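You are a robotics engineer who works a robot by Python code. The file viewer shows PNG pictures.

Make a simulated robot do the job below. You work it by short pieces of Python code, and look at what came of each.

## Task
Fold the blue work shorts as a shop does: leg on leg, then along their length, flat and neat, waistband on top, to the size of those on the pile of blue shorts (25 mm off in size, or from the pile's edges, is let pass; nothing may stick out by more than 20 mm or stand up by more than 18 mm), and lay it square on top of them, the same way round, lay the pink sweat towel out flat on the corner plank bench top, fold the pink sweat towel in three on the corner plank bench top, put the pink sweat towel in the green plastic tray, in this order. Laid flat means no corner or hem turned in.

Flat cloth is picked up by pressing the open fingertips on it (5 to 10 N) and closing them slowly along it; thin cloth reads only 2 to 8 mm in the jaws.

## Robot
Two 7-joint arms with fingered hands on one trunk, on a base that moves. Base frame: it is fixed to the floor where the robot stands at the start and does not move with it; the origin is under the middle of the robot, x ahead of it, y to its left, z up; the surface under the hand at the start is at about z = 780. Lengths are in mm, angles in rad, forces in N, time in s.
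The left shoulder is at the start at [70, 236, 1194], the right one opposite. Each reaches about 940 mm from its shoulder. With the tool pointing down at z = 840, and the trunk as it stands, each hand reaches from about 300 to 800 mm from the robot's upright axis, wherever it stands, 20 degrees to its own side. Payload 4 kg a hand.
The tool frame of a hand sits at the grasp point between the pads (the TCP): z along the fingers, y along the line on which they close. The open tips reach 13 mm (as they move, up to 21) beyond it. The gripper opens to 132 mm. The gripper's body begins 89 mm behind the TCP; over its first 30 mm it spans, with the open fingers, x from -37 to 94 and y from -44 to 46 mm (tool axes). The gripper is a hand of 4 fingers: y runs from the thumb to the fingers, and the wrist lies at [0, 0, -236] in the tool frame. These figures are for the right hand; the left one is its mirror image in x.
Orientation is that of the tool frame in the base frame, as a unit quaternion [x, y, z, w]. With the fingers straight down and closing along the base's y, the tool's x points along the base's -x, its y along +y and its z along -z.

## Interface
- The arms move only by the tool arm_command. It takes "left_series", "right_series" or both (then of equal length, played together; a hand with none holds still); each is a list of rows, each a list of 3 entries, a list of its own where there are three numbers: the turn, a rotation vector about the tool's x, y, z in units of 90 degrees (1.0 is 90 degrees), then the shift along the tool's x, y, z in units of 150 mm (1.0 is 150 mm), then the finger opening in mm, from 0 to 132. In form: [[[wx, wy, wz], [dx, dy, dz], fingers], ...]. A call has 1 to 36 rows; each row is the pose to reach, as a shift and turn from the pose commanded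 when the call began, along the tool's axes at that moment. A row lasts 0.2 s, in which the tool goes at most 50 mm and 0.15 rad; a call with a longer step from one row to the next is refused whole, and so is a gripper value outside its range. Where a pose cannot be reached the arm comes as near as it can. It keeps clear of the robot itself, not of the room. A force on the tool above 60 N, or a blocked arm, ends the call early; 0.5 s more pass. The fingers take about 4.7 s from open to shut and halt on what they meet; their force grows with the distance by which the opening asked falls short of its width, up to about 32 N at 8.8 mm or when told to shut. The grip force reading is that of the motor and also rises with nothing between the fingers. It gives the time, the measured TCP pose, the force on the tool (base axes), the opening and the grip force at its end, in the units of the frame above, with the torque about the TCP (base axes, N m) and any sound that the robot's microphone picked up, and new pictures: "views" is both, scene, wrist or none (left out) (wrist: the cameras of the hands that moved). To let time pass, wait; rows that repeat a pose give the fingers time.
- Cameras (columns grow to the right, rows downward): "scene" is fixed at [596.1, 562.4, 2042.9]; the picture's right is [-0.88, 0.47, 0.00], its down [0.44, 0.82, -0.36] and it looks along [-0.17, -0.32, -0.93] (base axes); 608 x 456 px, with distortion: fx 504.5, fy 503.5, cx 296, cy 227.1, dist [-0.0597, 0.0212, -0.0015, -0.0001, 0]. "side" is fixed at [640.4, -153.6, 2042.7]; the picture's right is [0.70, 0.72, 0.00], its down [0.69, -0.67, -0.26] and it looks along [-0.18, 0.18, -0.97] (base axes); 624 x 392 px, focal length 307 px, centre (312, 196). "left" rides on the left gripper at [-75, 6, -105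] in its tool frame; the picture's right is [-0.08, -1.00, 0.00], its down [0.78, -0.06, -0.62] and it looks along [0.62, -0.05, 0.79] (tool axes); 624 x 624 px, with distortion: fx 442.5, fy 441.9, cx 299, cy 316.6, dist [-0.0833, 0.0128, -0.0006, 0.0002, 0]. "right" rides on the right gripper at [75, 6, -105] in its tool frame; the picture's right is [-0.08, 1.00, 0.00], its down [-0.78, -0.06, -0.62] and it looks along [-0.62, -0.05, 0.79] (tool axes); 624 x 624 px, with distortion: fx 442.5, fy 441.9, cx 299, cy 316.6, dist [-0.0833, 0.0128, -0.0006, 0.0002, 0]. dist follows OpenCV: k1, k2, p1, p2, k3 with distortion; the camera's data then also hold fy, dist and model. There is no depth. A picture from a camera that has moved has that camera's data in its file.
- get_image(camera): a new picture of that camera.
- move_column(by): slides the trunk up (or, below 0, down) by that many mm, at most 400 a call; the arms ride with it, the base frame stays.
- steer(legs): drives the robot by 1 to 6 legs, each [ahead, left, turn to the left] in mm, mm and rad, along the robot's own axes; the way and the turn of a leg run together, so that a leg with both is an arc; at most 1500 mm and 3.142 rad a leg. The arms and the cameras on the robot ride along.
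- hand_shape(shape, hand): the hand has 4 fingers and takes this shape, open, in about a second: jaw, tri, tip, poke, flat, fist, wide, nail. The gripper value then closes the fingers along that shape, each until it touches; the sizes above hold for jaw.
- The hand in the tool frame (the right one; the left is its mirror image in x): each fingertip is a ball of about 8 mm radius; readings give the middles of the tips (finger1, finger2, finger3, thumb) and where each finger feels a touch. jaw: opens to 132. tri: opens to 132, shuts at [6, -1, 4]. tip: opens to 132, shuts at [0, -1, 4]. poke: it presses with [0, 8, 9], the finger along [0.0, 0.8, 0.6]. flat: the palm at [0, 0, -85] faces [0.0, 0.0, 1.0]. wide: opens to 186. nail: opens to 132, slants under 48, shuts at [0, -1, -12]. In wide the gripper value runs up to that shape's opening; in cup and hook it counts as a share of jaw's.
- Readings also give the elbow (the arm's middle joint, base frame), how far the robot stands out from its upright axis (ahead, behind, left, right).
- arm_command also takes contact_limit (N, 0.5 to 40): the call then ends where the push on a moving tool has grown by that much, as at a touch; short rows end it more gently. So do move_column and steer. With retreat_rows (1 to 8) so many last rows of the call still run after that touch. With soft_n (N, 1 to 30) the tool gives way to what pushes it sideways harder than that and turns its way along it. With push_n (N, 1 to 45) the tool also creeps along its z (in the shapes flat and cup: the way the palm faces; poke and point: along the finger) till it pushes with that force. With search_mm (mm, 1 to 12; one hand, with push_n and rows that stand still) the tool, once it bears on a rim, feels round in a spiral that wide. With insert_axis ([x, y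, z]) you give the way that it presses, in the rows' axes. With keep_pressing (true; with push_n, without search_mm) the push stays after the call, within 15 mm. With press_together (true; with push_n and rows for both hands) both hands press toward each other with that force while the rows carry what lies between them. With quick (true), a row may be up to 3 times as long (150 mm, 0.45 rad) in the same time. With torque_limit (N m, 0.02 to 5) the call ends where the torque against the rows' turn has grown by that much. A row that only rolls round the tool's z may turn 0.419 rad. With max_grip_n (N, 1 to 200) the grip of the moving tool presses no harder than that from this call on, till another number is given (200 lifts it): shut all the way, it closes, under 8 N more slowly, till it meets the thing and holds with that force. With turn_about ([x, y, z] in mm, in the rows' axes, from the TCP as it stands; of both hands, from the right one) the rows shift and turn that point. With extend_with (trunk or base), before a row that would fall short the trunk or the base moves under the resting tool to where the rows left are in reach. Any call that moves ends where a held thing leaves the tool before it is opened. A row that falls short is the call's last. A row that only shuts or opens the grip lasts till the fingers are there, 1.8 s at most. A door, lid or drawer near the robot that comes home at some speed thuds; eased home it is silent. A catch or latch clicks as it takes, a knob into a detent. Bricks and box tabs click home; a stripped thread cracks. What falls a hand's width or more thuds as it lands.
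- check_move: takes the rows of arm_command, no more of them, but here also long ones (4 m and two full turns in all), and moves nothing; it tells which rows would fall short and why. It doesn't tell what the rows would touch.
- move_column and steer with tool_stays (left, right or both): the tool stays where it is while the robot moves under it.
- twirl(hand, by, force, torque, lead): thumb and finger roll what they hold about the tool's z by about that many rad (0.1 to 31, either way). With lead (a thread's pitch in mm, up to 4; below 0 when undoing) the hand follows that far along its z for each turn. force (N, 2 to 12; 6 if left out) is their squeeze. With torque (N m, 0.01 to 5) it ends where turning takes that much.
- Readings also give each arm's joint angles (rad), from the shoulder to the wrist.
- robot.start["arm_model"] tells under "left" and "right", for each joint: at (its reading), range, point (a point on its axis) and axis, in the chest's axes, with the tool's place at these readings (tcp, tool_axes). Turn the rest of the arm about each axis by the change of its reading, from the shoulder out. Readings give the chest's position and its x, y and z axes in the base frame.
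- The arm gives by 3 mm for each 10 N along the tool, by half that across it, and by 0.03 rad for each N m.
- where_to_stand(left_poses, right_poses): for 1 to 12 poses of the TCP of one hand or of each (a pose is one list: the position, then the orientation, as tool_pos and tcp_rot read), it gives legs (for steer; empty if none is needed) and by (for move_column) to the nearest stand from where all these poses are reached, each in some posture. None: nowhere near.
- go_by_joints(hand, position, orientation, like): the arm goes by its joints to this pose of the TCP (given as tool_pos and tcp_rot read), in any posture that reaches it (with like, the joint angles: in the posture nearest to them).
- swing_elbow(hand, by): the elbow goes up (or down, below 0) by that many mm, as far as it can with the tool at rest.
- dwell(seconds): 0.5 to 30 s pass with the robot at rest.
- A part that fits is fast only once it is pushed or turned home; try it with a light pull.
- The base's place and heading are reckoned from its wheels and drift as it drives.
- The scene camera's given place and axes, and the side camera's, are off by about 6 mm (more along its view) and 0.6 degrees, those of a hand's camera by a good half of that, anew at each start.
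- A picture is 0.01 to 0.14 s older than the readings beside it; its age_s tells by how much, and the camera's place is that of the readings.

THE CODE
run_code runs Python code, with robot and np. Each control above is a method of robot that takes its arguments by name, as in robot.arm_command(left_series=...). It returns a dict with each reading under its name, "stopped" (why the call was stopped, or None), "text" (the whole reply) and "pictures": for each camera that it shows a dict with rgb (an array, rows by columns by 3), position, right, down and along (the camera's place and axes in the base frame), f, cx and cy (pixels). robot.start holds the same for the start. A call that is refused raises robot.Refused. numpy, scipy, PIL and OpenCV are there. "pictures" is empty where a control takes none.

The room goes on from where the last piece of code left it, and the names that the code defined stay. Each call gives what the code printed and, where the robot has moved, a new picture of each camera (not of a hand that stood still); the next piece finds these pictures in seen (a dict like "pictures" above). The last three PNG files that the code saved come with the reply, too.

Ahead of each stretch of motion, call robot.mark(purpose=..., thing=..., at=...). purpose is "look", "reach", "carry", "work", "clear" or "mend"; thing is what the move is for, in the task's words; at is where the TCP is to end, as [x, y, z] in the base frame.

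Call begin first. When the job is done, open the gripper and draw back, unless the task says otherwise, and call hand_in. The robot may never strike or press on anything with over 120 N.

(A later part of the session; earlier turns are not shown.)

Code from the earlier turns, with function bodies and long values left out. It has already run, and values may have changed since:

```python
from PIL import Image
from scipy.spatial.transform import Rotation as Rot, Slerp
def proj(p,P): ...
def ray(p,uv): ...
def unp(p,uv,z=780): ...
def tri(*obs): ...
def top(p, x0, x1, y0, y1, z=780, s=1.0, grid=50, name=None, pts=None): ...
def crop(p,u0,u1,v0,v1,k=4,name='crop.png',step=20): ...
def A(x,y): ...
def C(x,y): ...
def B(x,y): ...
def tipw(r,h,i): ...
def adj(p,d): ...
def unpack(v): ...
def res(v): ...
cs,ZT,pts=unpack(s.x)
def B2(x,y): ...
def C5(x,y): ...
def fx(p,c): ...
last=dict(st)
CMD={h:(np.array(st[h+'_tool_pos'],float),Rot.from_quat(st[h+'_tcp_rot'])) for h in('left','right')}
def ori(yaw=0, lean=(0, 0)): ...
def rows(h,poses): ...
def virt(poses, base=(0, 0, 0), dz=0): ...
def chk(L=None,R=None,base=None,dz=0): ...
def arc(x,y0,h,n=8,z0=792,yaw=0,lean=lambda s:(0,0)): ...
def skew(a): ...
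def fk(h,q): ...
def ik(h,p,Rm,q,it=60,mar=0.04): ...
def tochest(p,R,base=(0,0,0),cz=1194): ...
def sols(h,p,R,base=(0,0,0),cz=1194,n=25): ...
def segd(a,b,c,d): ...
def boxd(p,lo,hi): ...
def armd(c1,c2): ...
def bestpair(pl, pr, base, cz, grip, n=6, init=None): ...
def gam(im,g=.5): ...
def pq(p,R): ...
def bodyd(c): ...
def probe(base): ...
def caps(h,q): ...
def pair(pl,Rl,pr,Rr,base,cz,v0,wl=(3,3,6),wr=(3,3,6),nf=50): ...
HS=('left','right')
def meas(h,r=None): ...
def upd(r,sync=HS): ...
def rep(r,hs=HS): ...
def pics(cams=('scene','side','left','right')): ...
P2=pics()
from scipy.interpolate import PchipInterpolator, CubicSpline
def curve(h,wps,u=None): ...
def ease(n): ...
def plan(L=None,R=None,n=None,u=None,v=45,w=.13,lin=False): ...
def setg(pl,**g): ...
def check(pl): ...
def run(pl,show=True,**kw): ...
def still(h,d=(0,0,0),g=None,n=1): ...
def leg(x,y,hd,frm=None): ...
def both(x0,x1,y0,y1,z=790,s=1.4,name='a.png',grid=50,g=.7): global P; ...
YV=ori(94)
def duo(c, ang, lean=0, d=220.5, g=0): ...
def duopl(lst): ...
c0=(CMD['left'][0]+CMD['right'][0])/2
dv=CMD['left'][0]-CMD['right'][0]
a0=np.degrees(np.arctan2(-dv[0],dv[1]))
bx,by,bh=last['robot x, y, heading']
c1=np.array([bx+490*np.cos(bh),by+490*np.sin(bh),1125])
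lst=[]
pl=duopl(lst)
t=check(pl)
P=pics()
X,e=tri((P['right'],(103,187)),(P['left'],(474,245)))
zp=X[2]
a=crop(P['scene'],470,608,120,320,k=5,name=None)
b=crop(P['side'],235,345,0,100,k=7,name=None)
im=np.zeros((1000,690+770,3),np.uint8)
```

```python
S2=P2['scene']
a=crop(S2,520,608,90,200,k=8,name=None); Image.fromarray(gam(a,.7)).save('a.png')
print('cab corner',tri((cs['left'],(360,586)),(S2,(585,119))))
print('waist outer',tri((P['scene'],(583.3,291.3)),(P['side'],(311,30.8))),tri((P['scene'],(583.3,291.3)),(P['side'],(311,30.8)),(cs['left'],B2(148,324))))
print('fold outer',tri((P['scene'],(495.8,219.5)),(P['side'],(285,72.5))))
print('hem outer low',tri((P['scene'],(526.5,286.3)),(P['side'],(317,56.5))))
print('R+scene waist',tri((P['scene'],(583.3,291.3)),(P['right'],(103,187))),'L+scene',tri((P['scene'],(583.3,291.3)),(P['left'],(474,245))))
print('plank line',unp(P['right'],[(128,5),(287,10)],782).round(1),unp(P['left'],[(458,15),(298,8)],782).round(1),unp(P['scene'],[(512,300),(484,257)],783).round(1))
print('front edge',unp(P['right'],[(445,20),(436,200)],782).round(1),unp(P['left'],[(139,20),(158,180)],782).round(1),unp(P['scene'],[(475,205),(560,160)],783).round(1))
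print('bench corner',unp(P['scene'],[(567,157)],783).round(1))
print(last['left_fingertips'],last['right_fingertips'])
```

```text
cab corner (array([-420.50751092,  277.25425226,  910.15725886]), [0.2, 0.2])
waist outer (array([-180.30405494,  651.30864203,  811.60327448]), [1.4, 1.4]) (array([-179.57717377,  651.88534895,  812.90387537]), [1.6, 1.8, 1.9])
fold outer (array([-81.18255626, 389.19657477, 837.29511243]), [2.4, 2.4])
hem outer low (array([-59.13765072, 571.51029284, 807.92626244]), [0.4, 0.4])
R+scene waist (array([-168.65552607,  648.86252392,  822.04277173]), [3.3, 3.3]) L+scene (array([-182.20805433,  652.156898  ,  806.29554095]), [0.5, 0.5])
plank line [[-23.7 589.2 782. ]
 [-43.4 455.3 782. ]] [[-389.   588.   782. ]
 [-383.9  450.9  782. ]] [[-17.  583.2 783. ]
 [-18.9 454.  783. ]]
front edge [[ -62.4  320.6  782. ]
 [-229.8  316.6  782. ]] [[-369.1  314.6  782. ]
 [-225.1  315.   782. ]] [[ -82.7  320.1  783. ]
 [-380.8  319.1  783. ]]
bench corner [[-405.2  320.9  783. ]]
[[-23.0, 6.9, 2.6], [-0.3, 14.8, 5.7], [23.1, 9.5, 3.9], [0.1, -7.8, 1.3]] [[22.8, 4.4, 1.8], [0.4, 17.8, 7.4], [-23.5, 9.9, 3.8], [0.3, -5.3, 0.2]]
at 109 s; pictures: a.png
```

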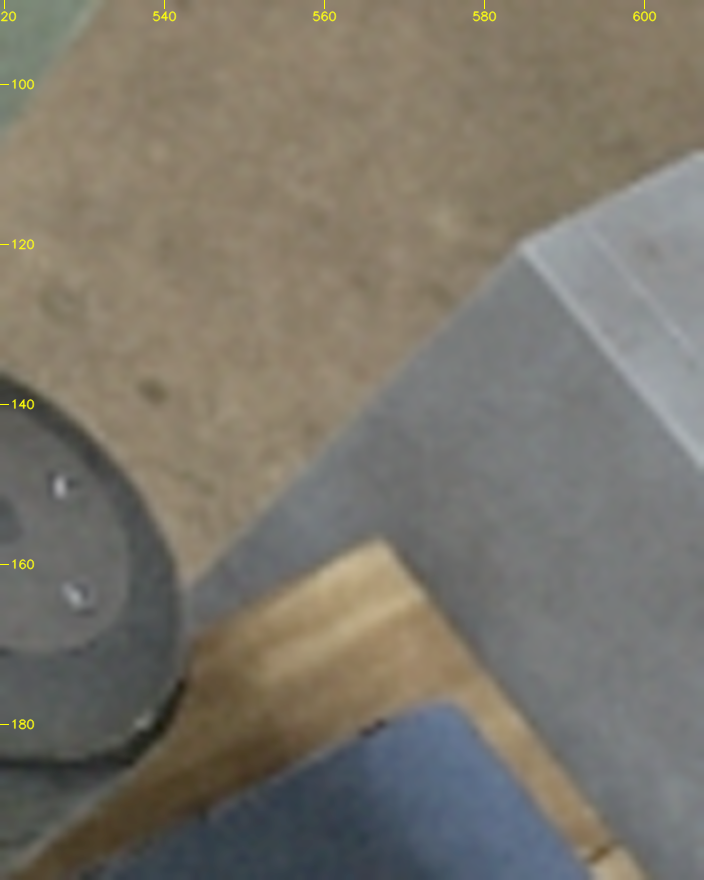

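```python
def duoway(W,n,d=220):
    W=np.array(W,float); seg=np.linalg.norm(np.diff(W[:,:3],axis=0),axis=1); u=np.r_[0,np.cumsum(seg)]/seg.sum()
    f=PchipInterpolator(u,W); out=[]
    for s in ease(n):
        w=f(s); a,b=duo(w[:3],w[3],w[4],d)
        if len(w)>5: a=(a[0],Rot.from_rotvec([0,np.radians(w[5]),0])*a[1],a[2])
        out.append((a,b))
    return duopl(out)
c0=(CMD['left'][0]+CMD['right'][0])/2; dv=CMD['left'][0]-CMD['right'][0]; a0=np.degrees(np.arctan2(-dv[0],dv[1])); print(c0,a0,np.linalg.norm(dv))
pl=duoway([list(c0)+[a0,0],[-226,590,1105,90,8],[-226,635,1048,90,12],[-226,622,985,90,14],[-226,568,972,90,15]],26)
t=check(pl); print(t)
if 'every row' in t:
    robot.mark(purpose='carry',thing='blue work shorts',at=[-116,568,972])
    r=run(pl)
    P=pics()
    a=crop(P['scene'],470,608,160,340,k=5,name=None); b=crop(P['side'],235,345,0,100,k=7,name=None)
    im=np.zeros((900,690+770,3),np.uint8); im[:,:690]=a; im[:700,690:]=b; Image.fromarray(gam(im,.6)).save('b.png')
```

```text
[-212.35  452.55 1121.1 ] 88.87669728592458 219.34361171458812
every row is in reach
t 114.5 stopped None base [-223.1, -40.6, 1.554] chest z 1270.6
  left [-336.5, 567.6, 972.3] z [-0.    0.26 -0.97] y [-0.   -0.97 -0.26] F [1.3, -0.7, -1.4] w 8.8 gf 19.8 q [2.002, 0.379, -2.183, 1.723, -1.011, 0.073, -0.241]
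  right [-116.0, 568.0, 972.9] z [ 0.01  0.26 -0.97] y [ 0.   -0.97 -0.26] F [-2.0, 0.1, -0.8] w 5.1 gf 20.0 q [1.988, 0.309, -2.164, 1.681, -1.012, 0.086, -0.234]
   ! left joints allow a turn about the tool's z of: [2.793, -3.316]
   ! right joints allow a turn about the tool's z of: [3.316, -2.967]
at 115 s; pictures: scene, right, left, side, b.png
```

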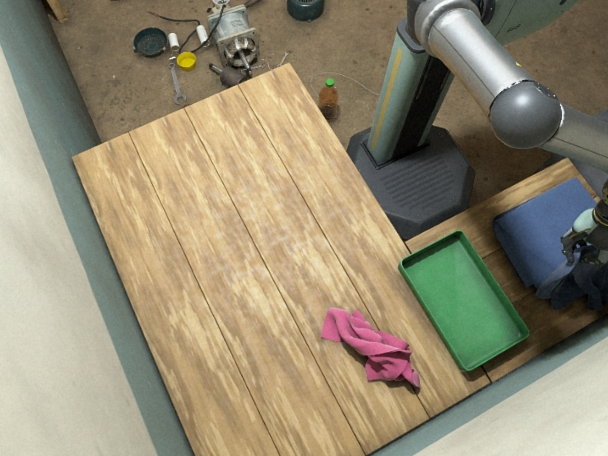

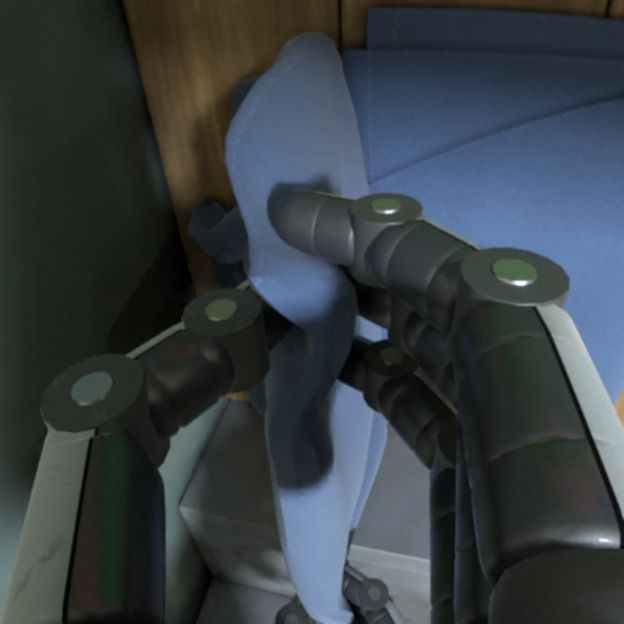

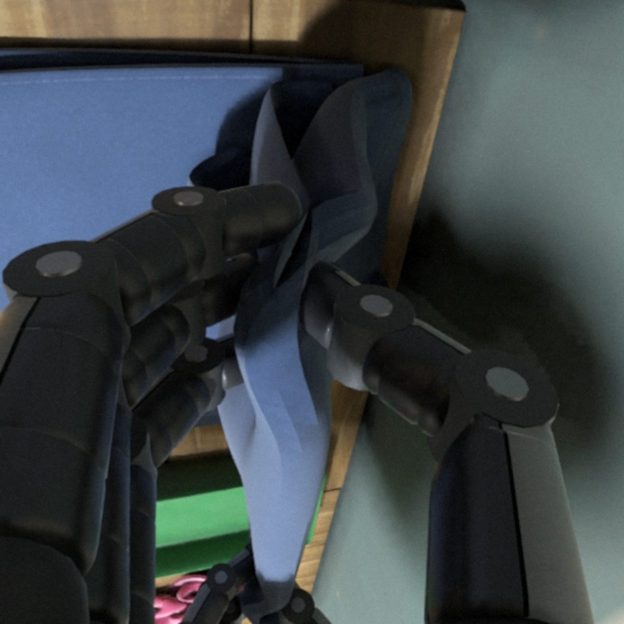

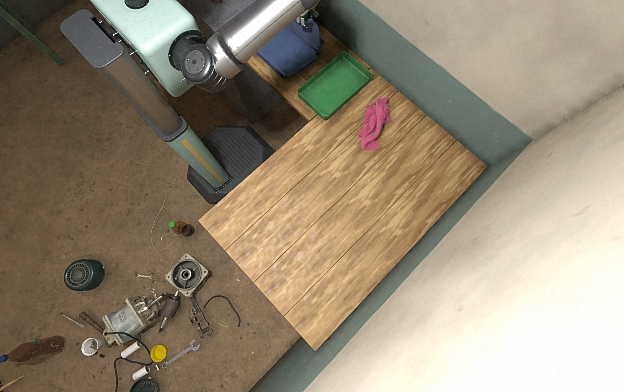

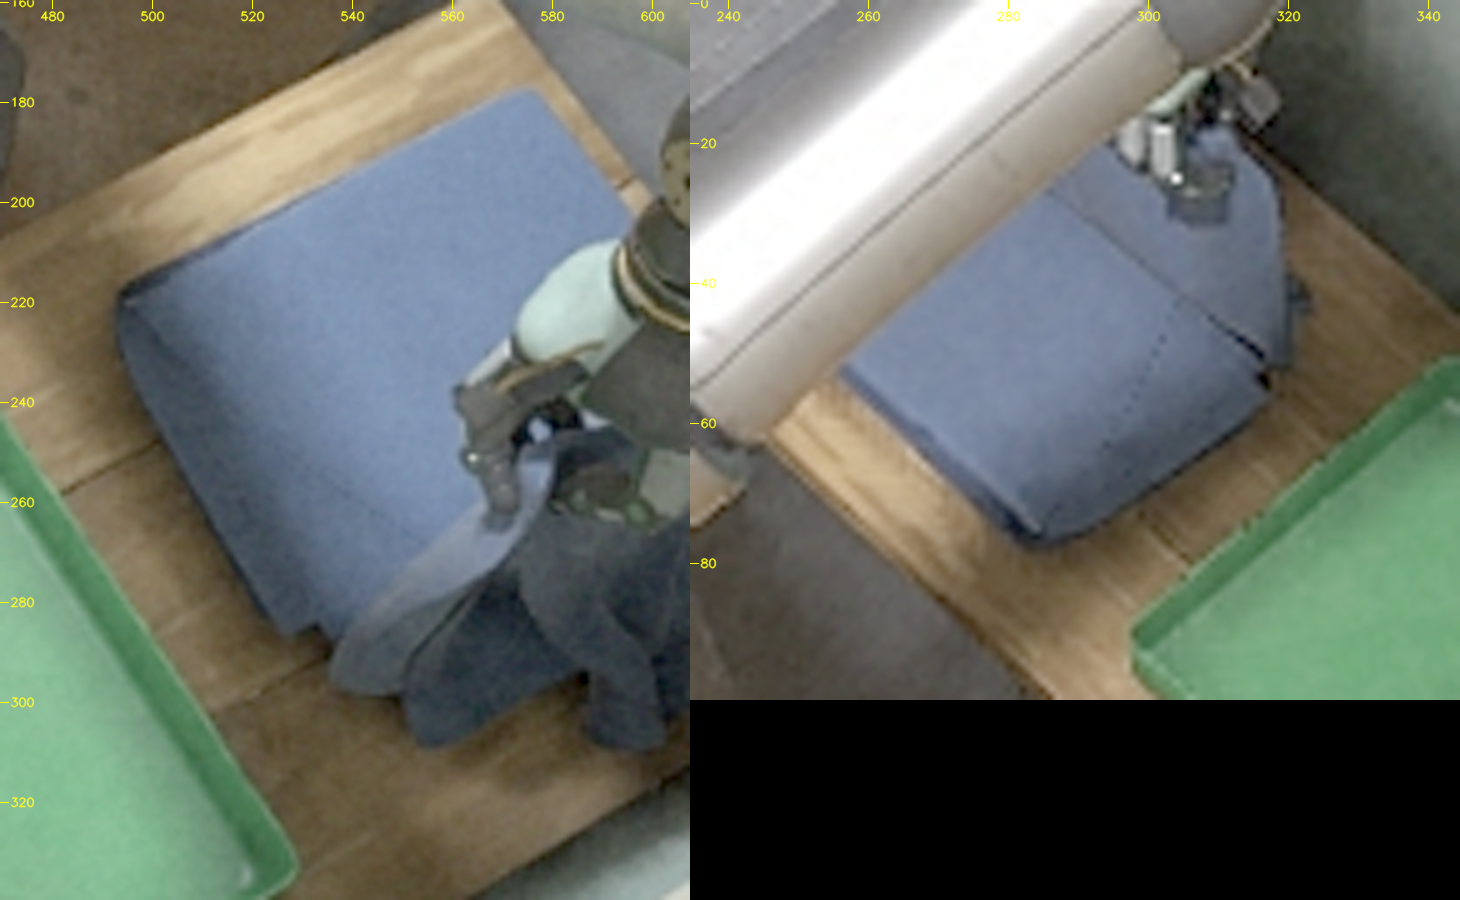

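```python
Image.fromarray(gam(crop(P['left'],130,450,40,480,k=3,name=None),.45)).save('a.png')
Image.fromarray(gam(crop(P['right'],150,450,0,520,k=2,name=None),.5)).save('b.png')
for z in (812,830): print(z,unp(P['left'],[(192,178),(275,83),(250,150),(410,85)],z).round())
print(unp(P['right'],[(190,225),(345,60),(370,200),(386,430)],815).round())
```

```text
812 [[-312.  547.  812.]
 [-365.  594.  812.]
 [-328.  581.  812.]
 [-367.  676.  812.]]
830 [[-319.  546.  830.]
 [-368.  590.  830.]
 [-334.  578.  830.]
 [-370.  667.  830.]]
[[-178.  698.  815.]
 [ -75.  583.  815.]
 [-154.  569.  815.]
 [-374.  549.  815.]]
at 115 s; pictures: a.png, b.png
```

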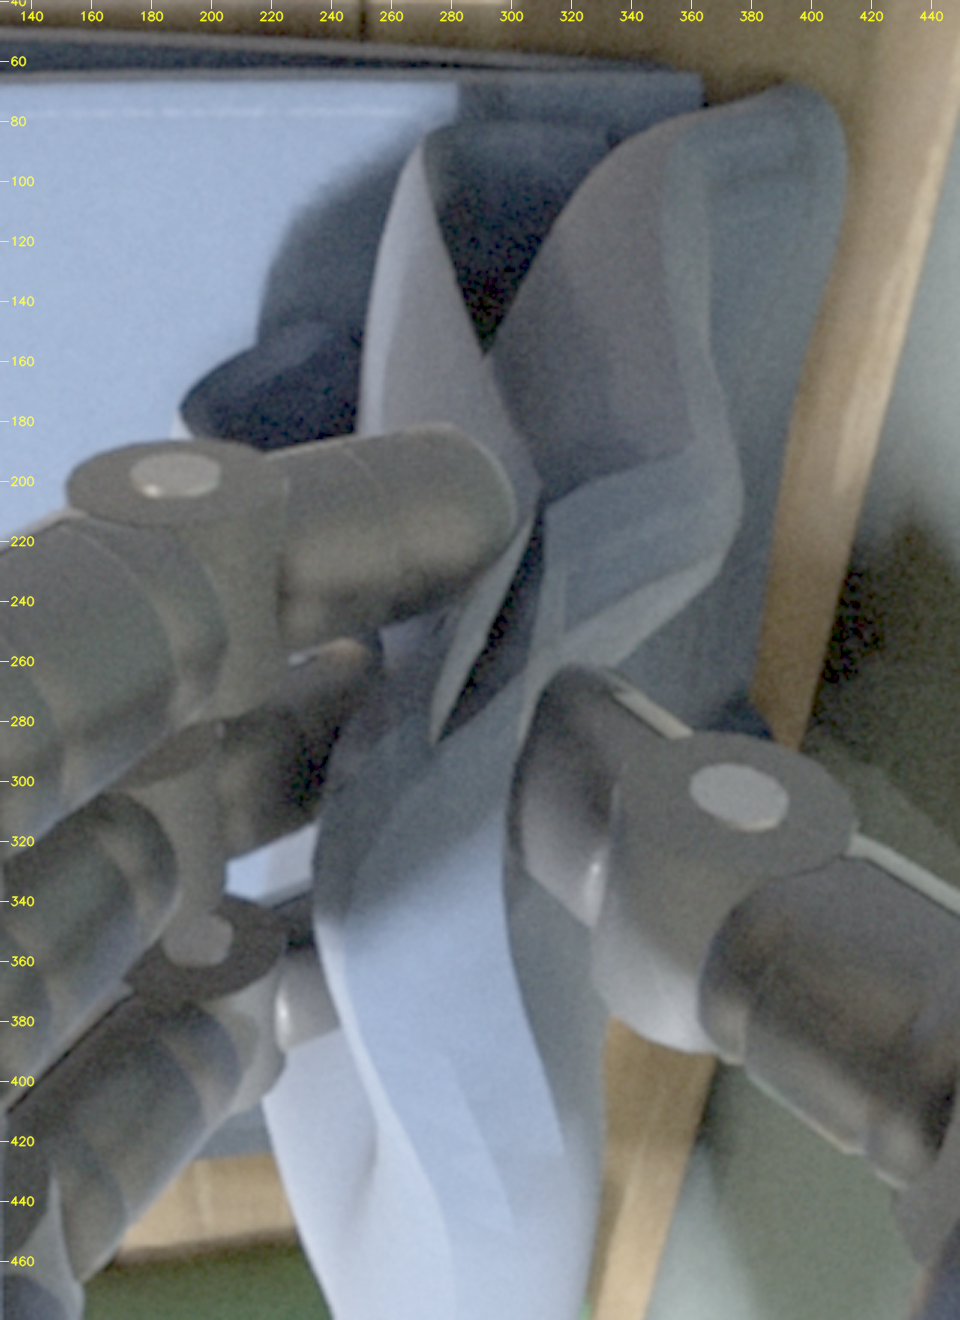

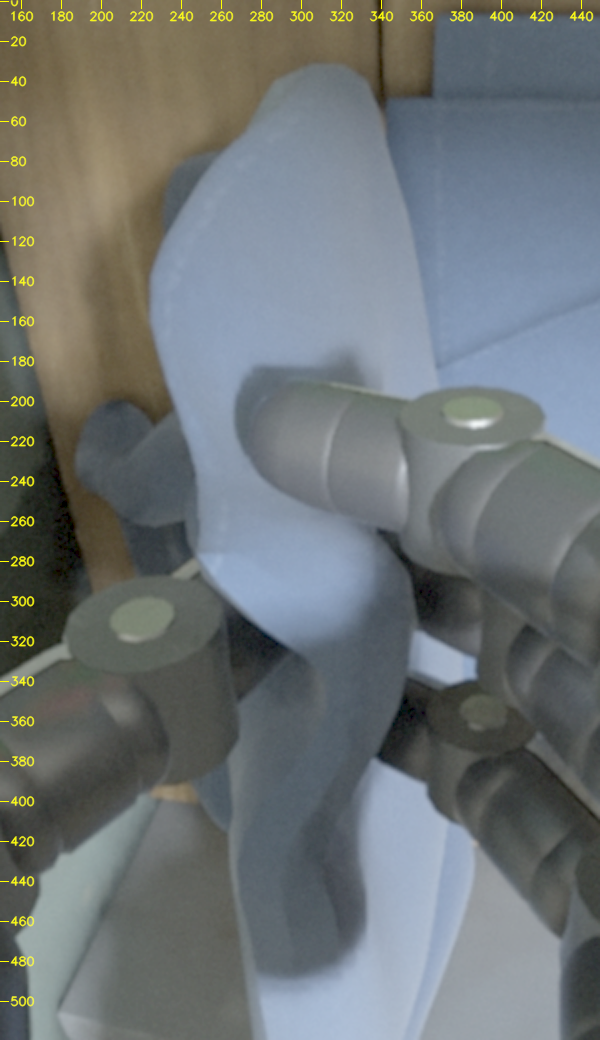

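```python
pl=duoway([[-226,568,972,90,15,0],[-226,502,912,90,19,5],[-226,446,856,90,22,9]],16)
t=check(pl); print(t)
def pileview(z=825):
    global P
    P=pics()
    a=top(P['left'],-420,-20,330,730,z=z,s=1.6,grid=50,name=None); b=top(P['right'],-420,-20,330,730,z=z,s=1.6,grid=50,name=None)
    c=top(P['scene'],-420,-20,330,730,z=z,s=1.6,grid=50,name=None); d=top(P['side'],-420,-20,330,730,z=z,s=1.6,grid=50,name=None)
    Image.fromarray(gam(np.vstack([np.hstack([a,b]),np.hstack([c,d])]),.6)).save('a.png')
if 'every row' in t:
    robot.mark(purpose='carry',thing='blue work shorts',at=[-116,446,856])
    r=run(pl); pileview()
```

```text
every row is in reach
t 118.4 stopped None base [-223.1, -40.6, 1.554] chest z 1269.8
  left [-335.6, 446.0, 856.0] z [-0.14  0.37 -0.92] y [-0.06 -0.93 -0.37] F [2.4, 0.0, -0.6] w 8.8 gf 20.1 q [1.775, 0.239, -2.241, 2.046, -1.148, -0.443, 0.178]
  right [-116.3, 445.8, 856.2] z [ 0.    0.37 -0.93] y [-0.   -0.93 -0.37] F [-1.9, 0.6, -0.4] w 4.8 gf 19.9 q [1.765, 0.335, -2.218, 2.068, -0.998, -0.485, 0.068]
   ! left joints allow a turn about the tool's z of: [3.316, -2.793]
   ! right joints allow a turn about the tool's z of: [3.142, -3.142]
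at 118 s; pictures: scene, right, left, side, a.png
```

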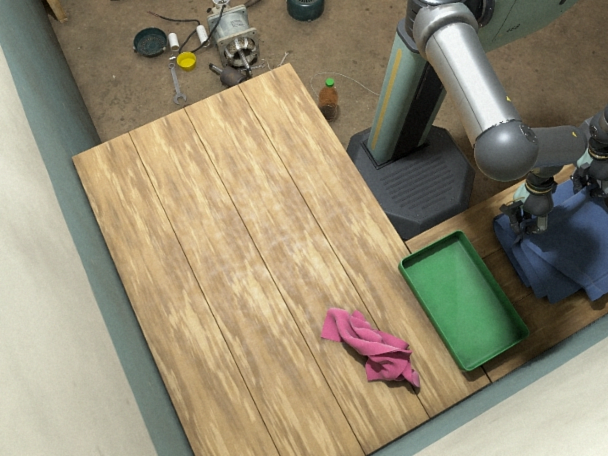

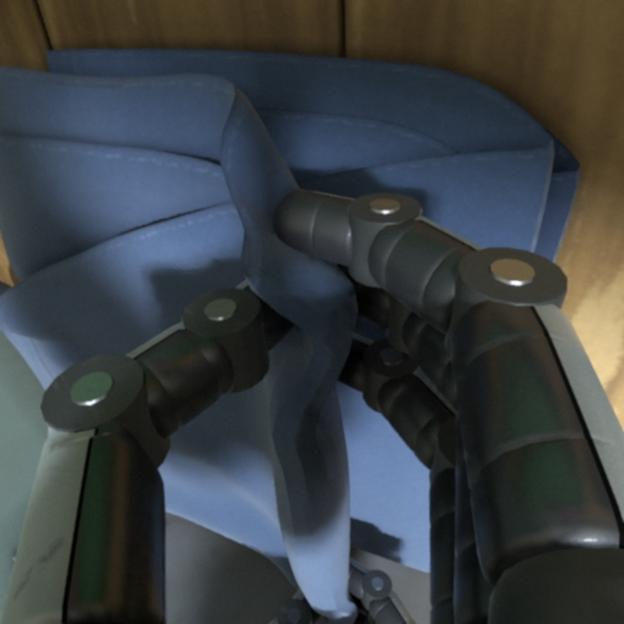

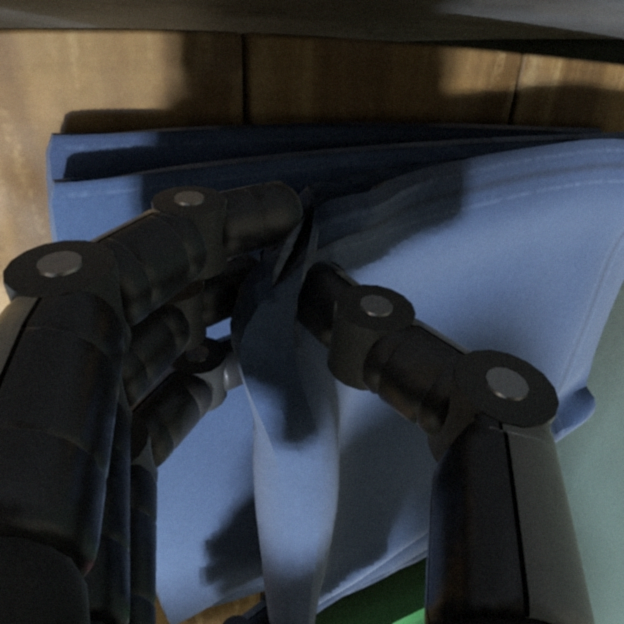

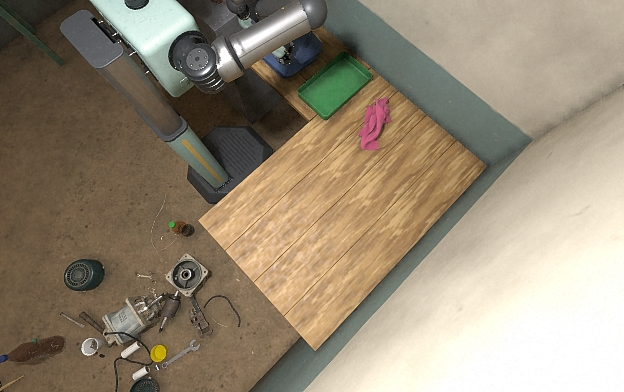

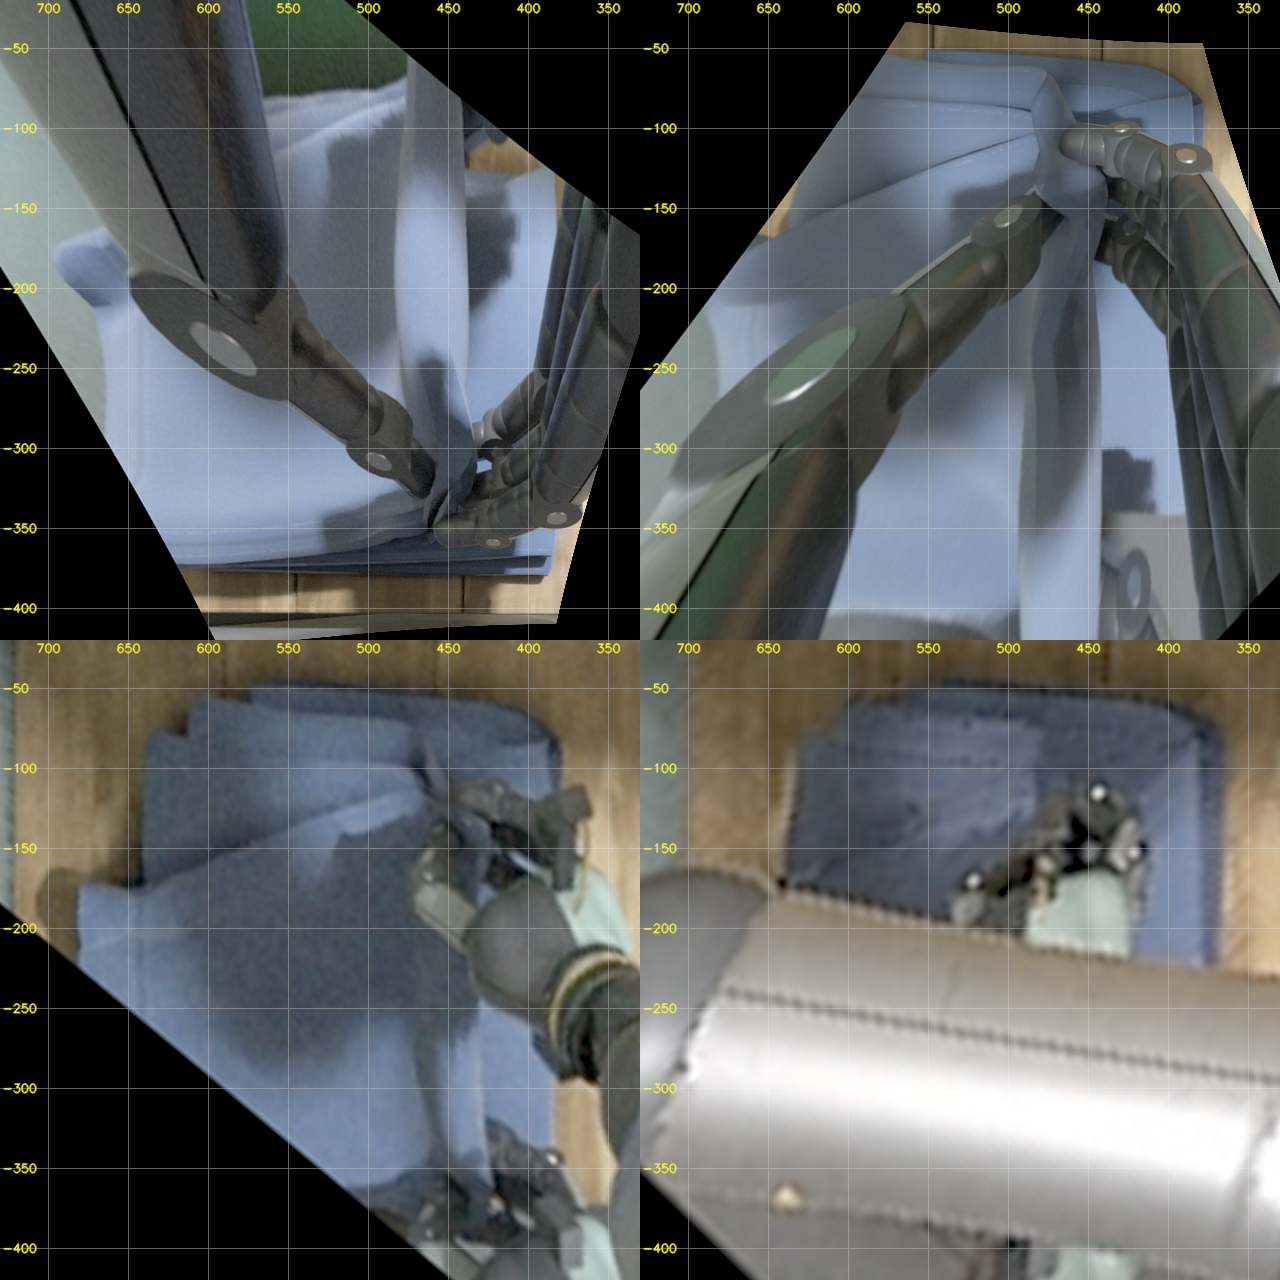

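```python
pl=duoway([[-226,446,856,90,22,9],[-226,425,852,90,25,9],[-226,410,848,90,28,10]],8)
robot.mark(purpose='carry',thing='blue work shorts',at=[-116,410,848])
r=run(pl); pileview()
```

```text
t 120.4 stopped None base [-223.1, -40.6, 1.554] chest z 1272.8
  left [-335.5, 410.3, 848.2] z [-0.15  0.47 -0.87] y [-0.08 -0.88 -0.47] F [2.3, 0.0, -0.6] w 8.8 gf 20.3 q [1.719, 0.124, -2.288, 2.15, -1.271, -0.623, 0.454]
  right [-115.9, 410.3, 847.7] z [-0.    0.47 -0.88] y [-0.   -0.88 -0.47] F [-2.5, 0.8, -0.4] w 4.8 gf 20.3 q [1.674, 0.302, -2.218, 2.183, -1.112, -0.733, 0.248]
   ! left joints allow a turn about the tool's z of: [3.491, -2.618]
   ! right joints allow a turn about the tool's z of: [2.793, -3.316]
at 120 s; pictures: scene, right, left, side, a.png
```

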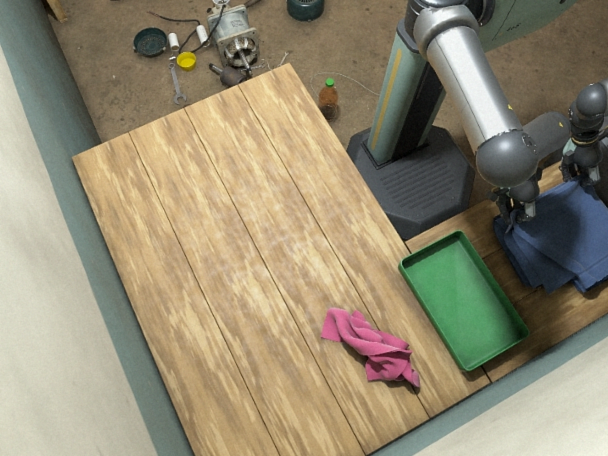

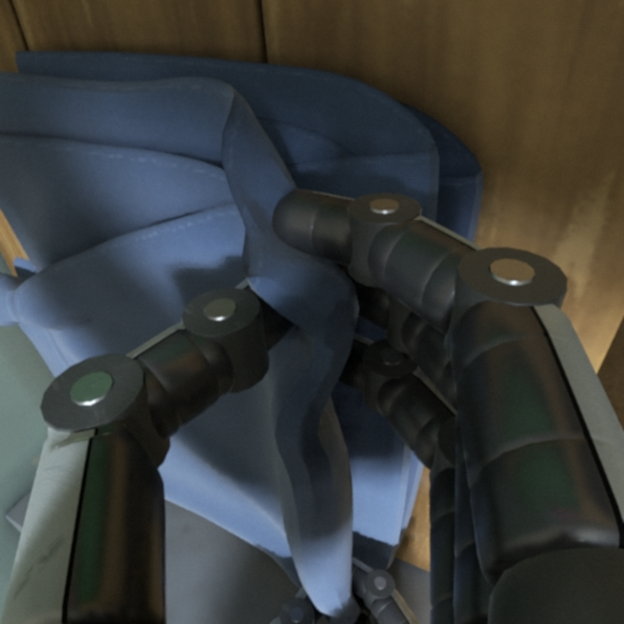

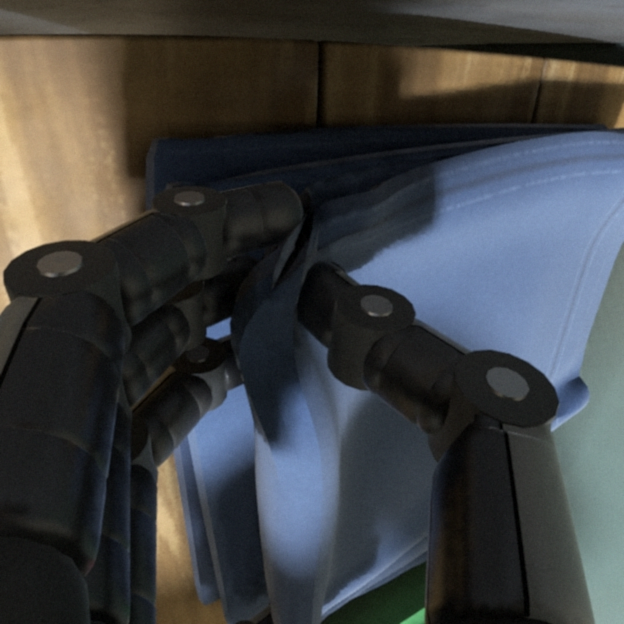

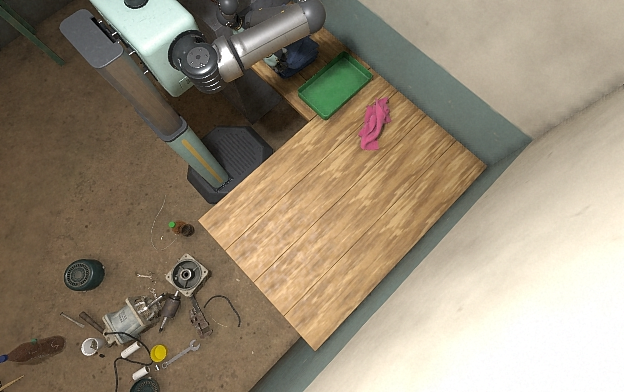

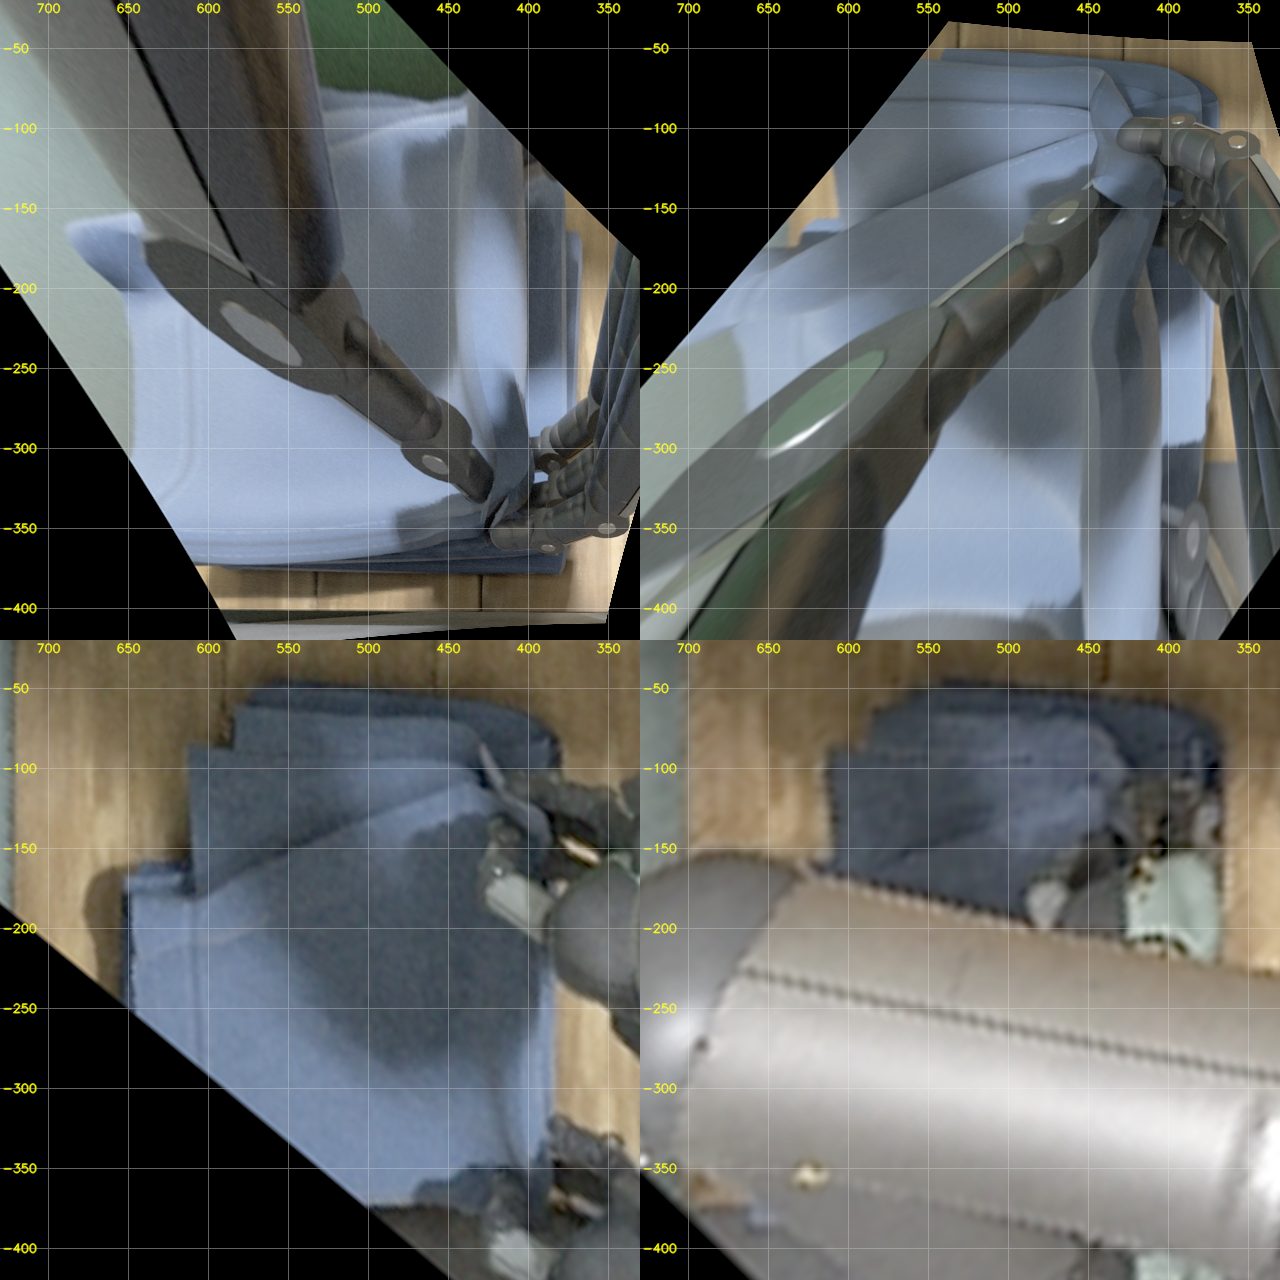

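```python
robot.mark(purpose='clear',thing='blue work shorts',at=[-116,345,930])
pl={}
for h in HS:
    p,R=CMD[h]
    pl[h]=[(p+np.array([0,-13,5])*s,R,38*s) for s in np.arange(1,9)/8]
    pl[h]+=[(p+np.array([0,-13-45*s,5+2*s]),R,38) for s in np.arange(1,7)/6]
    pl[h]+=[(p+np.array([0,-58-8*s,7+80*s]),R,38) for s in ease(5)]
t=check(pl); print(t)
if 'every row' in t:
    r=run(pl); pileview()
```

```text
every row is in reach
t 125.4 stopped None base [-223.1, -40.6, 1.554] chest z 1270.6
  left [-336.2, 343.5, 934.5] z [-0.15  0.47 -0.87] y [-0.08 -0.88 -0.47] F [-0.1, -0.8, -0.7] w 37.7 gf 0.0 q [2.054, -0.065, -2.234, 2.491, -1.253, -0.396, 0.859]
  right [-116.3, 343.7, 934.1] z [-0.    0.47 -0.88] y [-0.   -0.88 -0.47] F [0.2, 0.0, 0.0] w 38.1 gf 0.1 q [1.902, 0.169, -2.114, 2.515, -1.34, -0.553, 0.74]
   ! left joints allow a turn about the tool's z of: [3.84, -2.094]
   ! right joints allow a turn about the tool's z of: [2.269, -3.665]
at 125 s; pictures: scene, right, left, side, a.png
```

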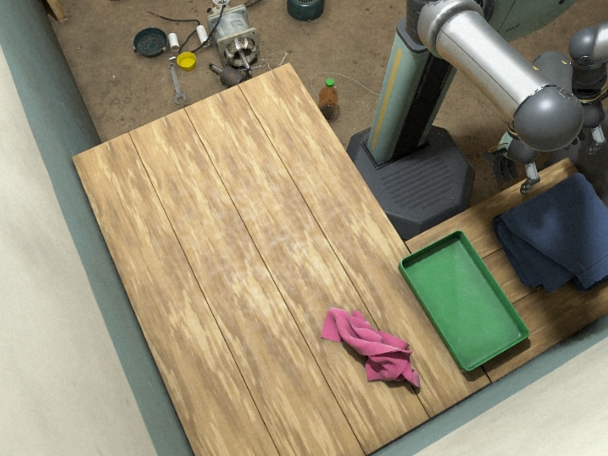

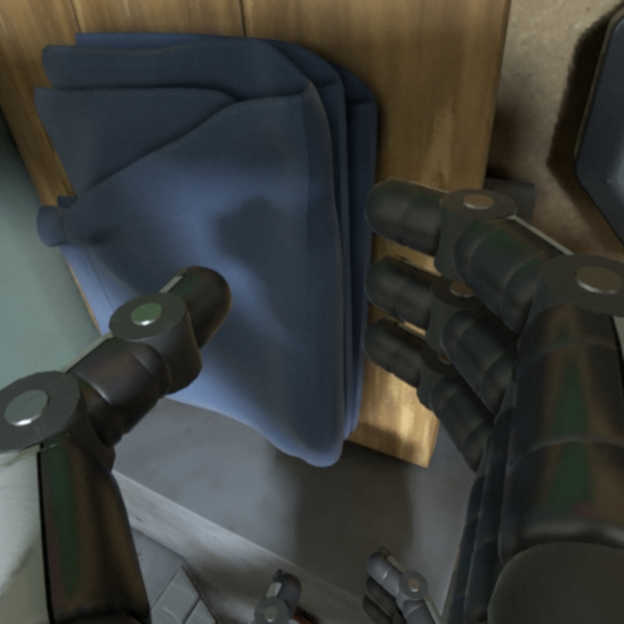

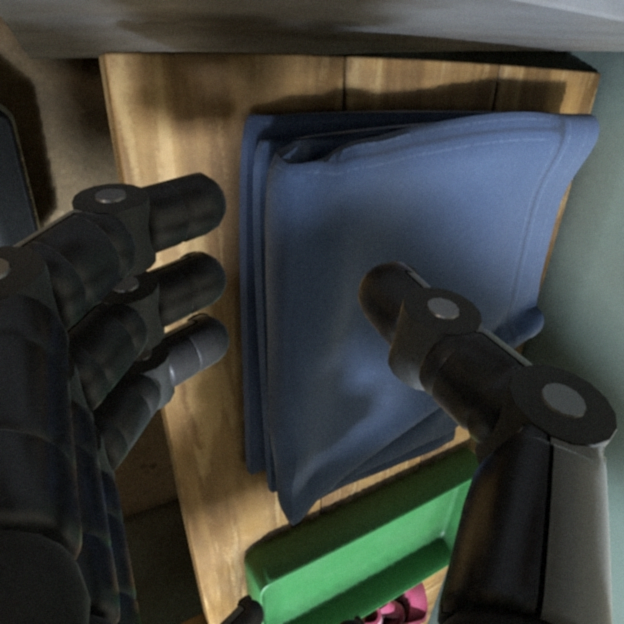

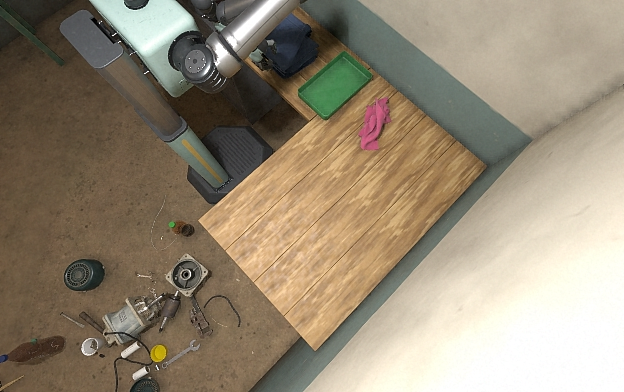

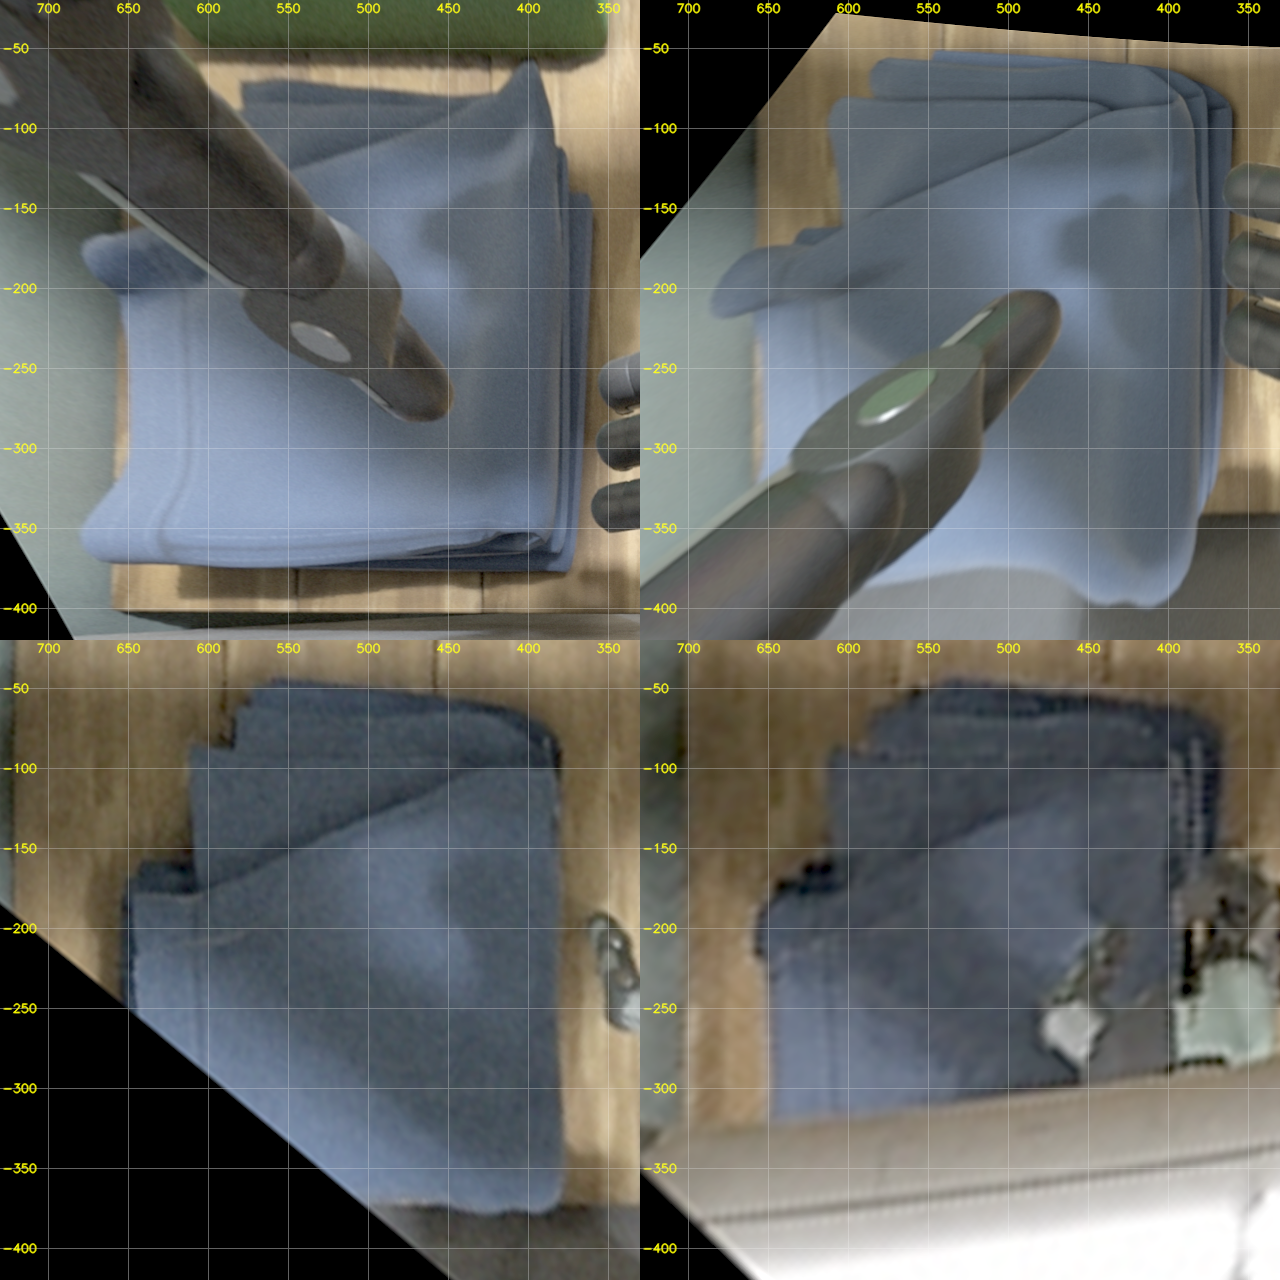

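```python
Image.fromarray(gam(crop(P['left'],220,624,90,560,k=3,name=None),.6)).save('a.png')
Image.fromarray(gam(crop(P['right'],20,400,20,480,k=3,name=None),.55)).save('b.png')
P3=P
```

```text
at 125 s; pictures: a.png, b.png
```

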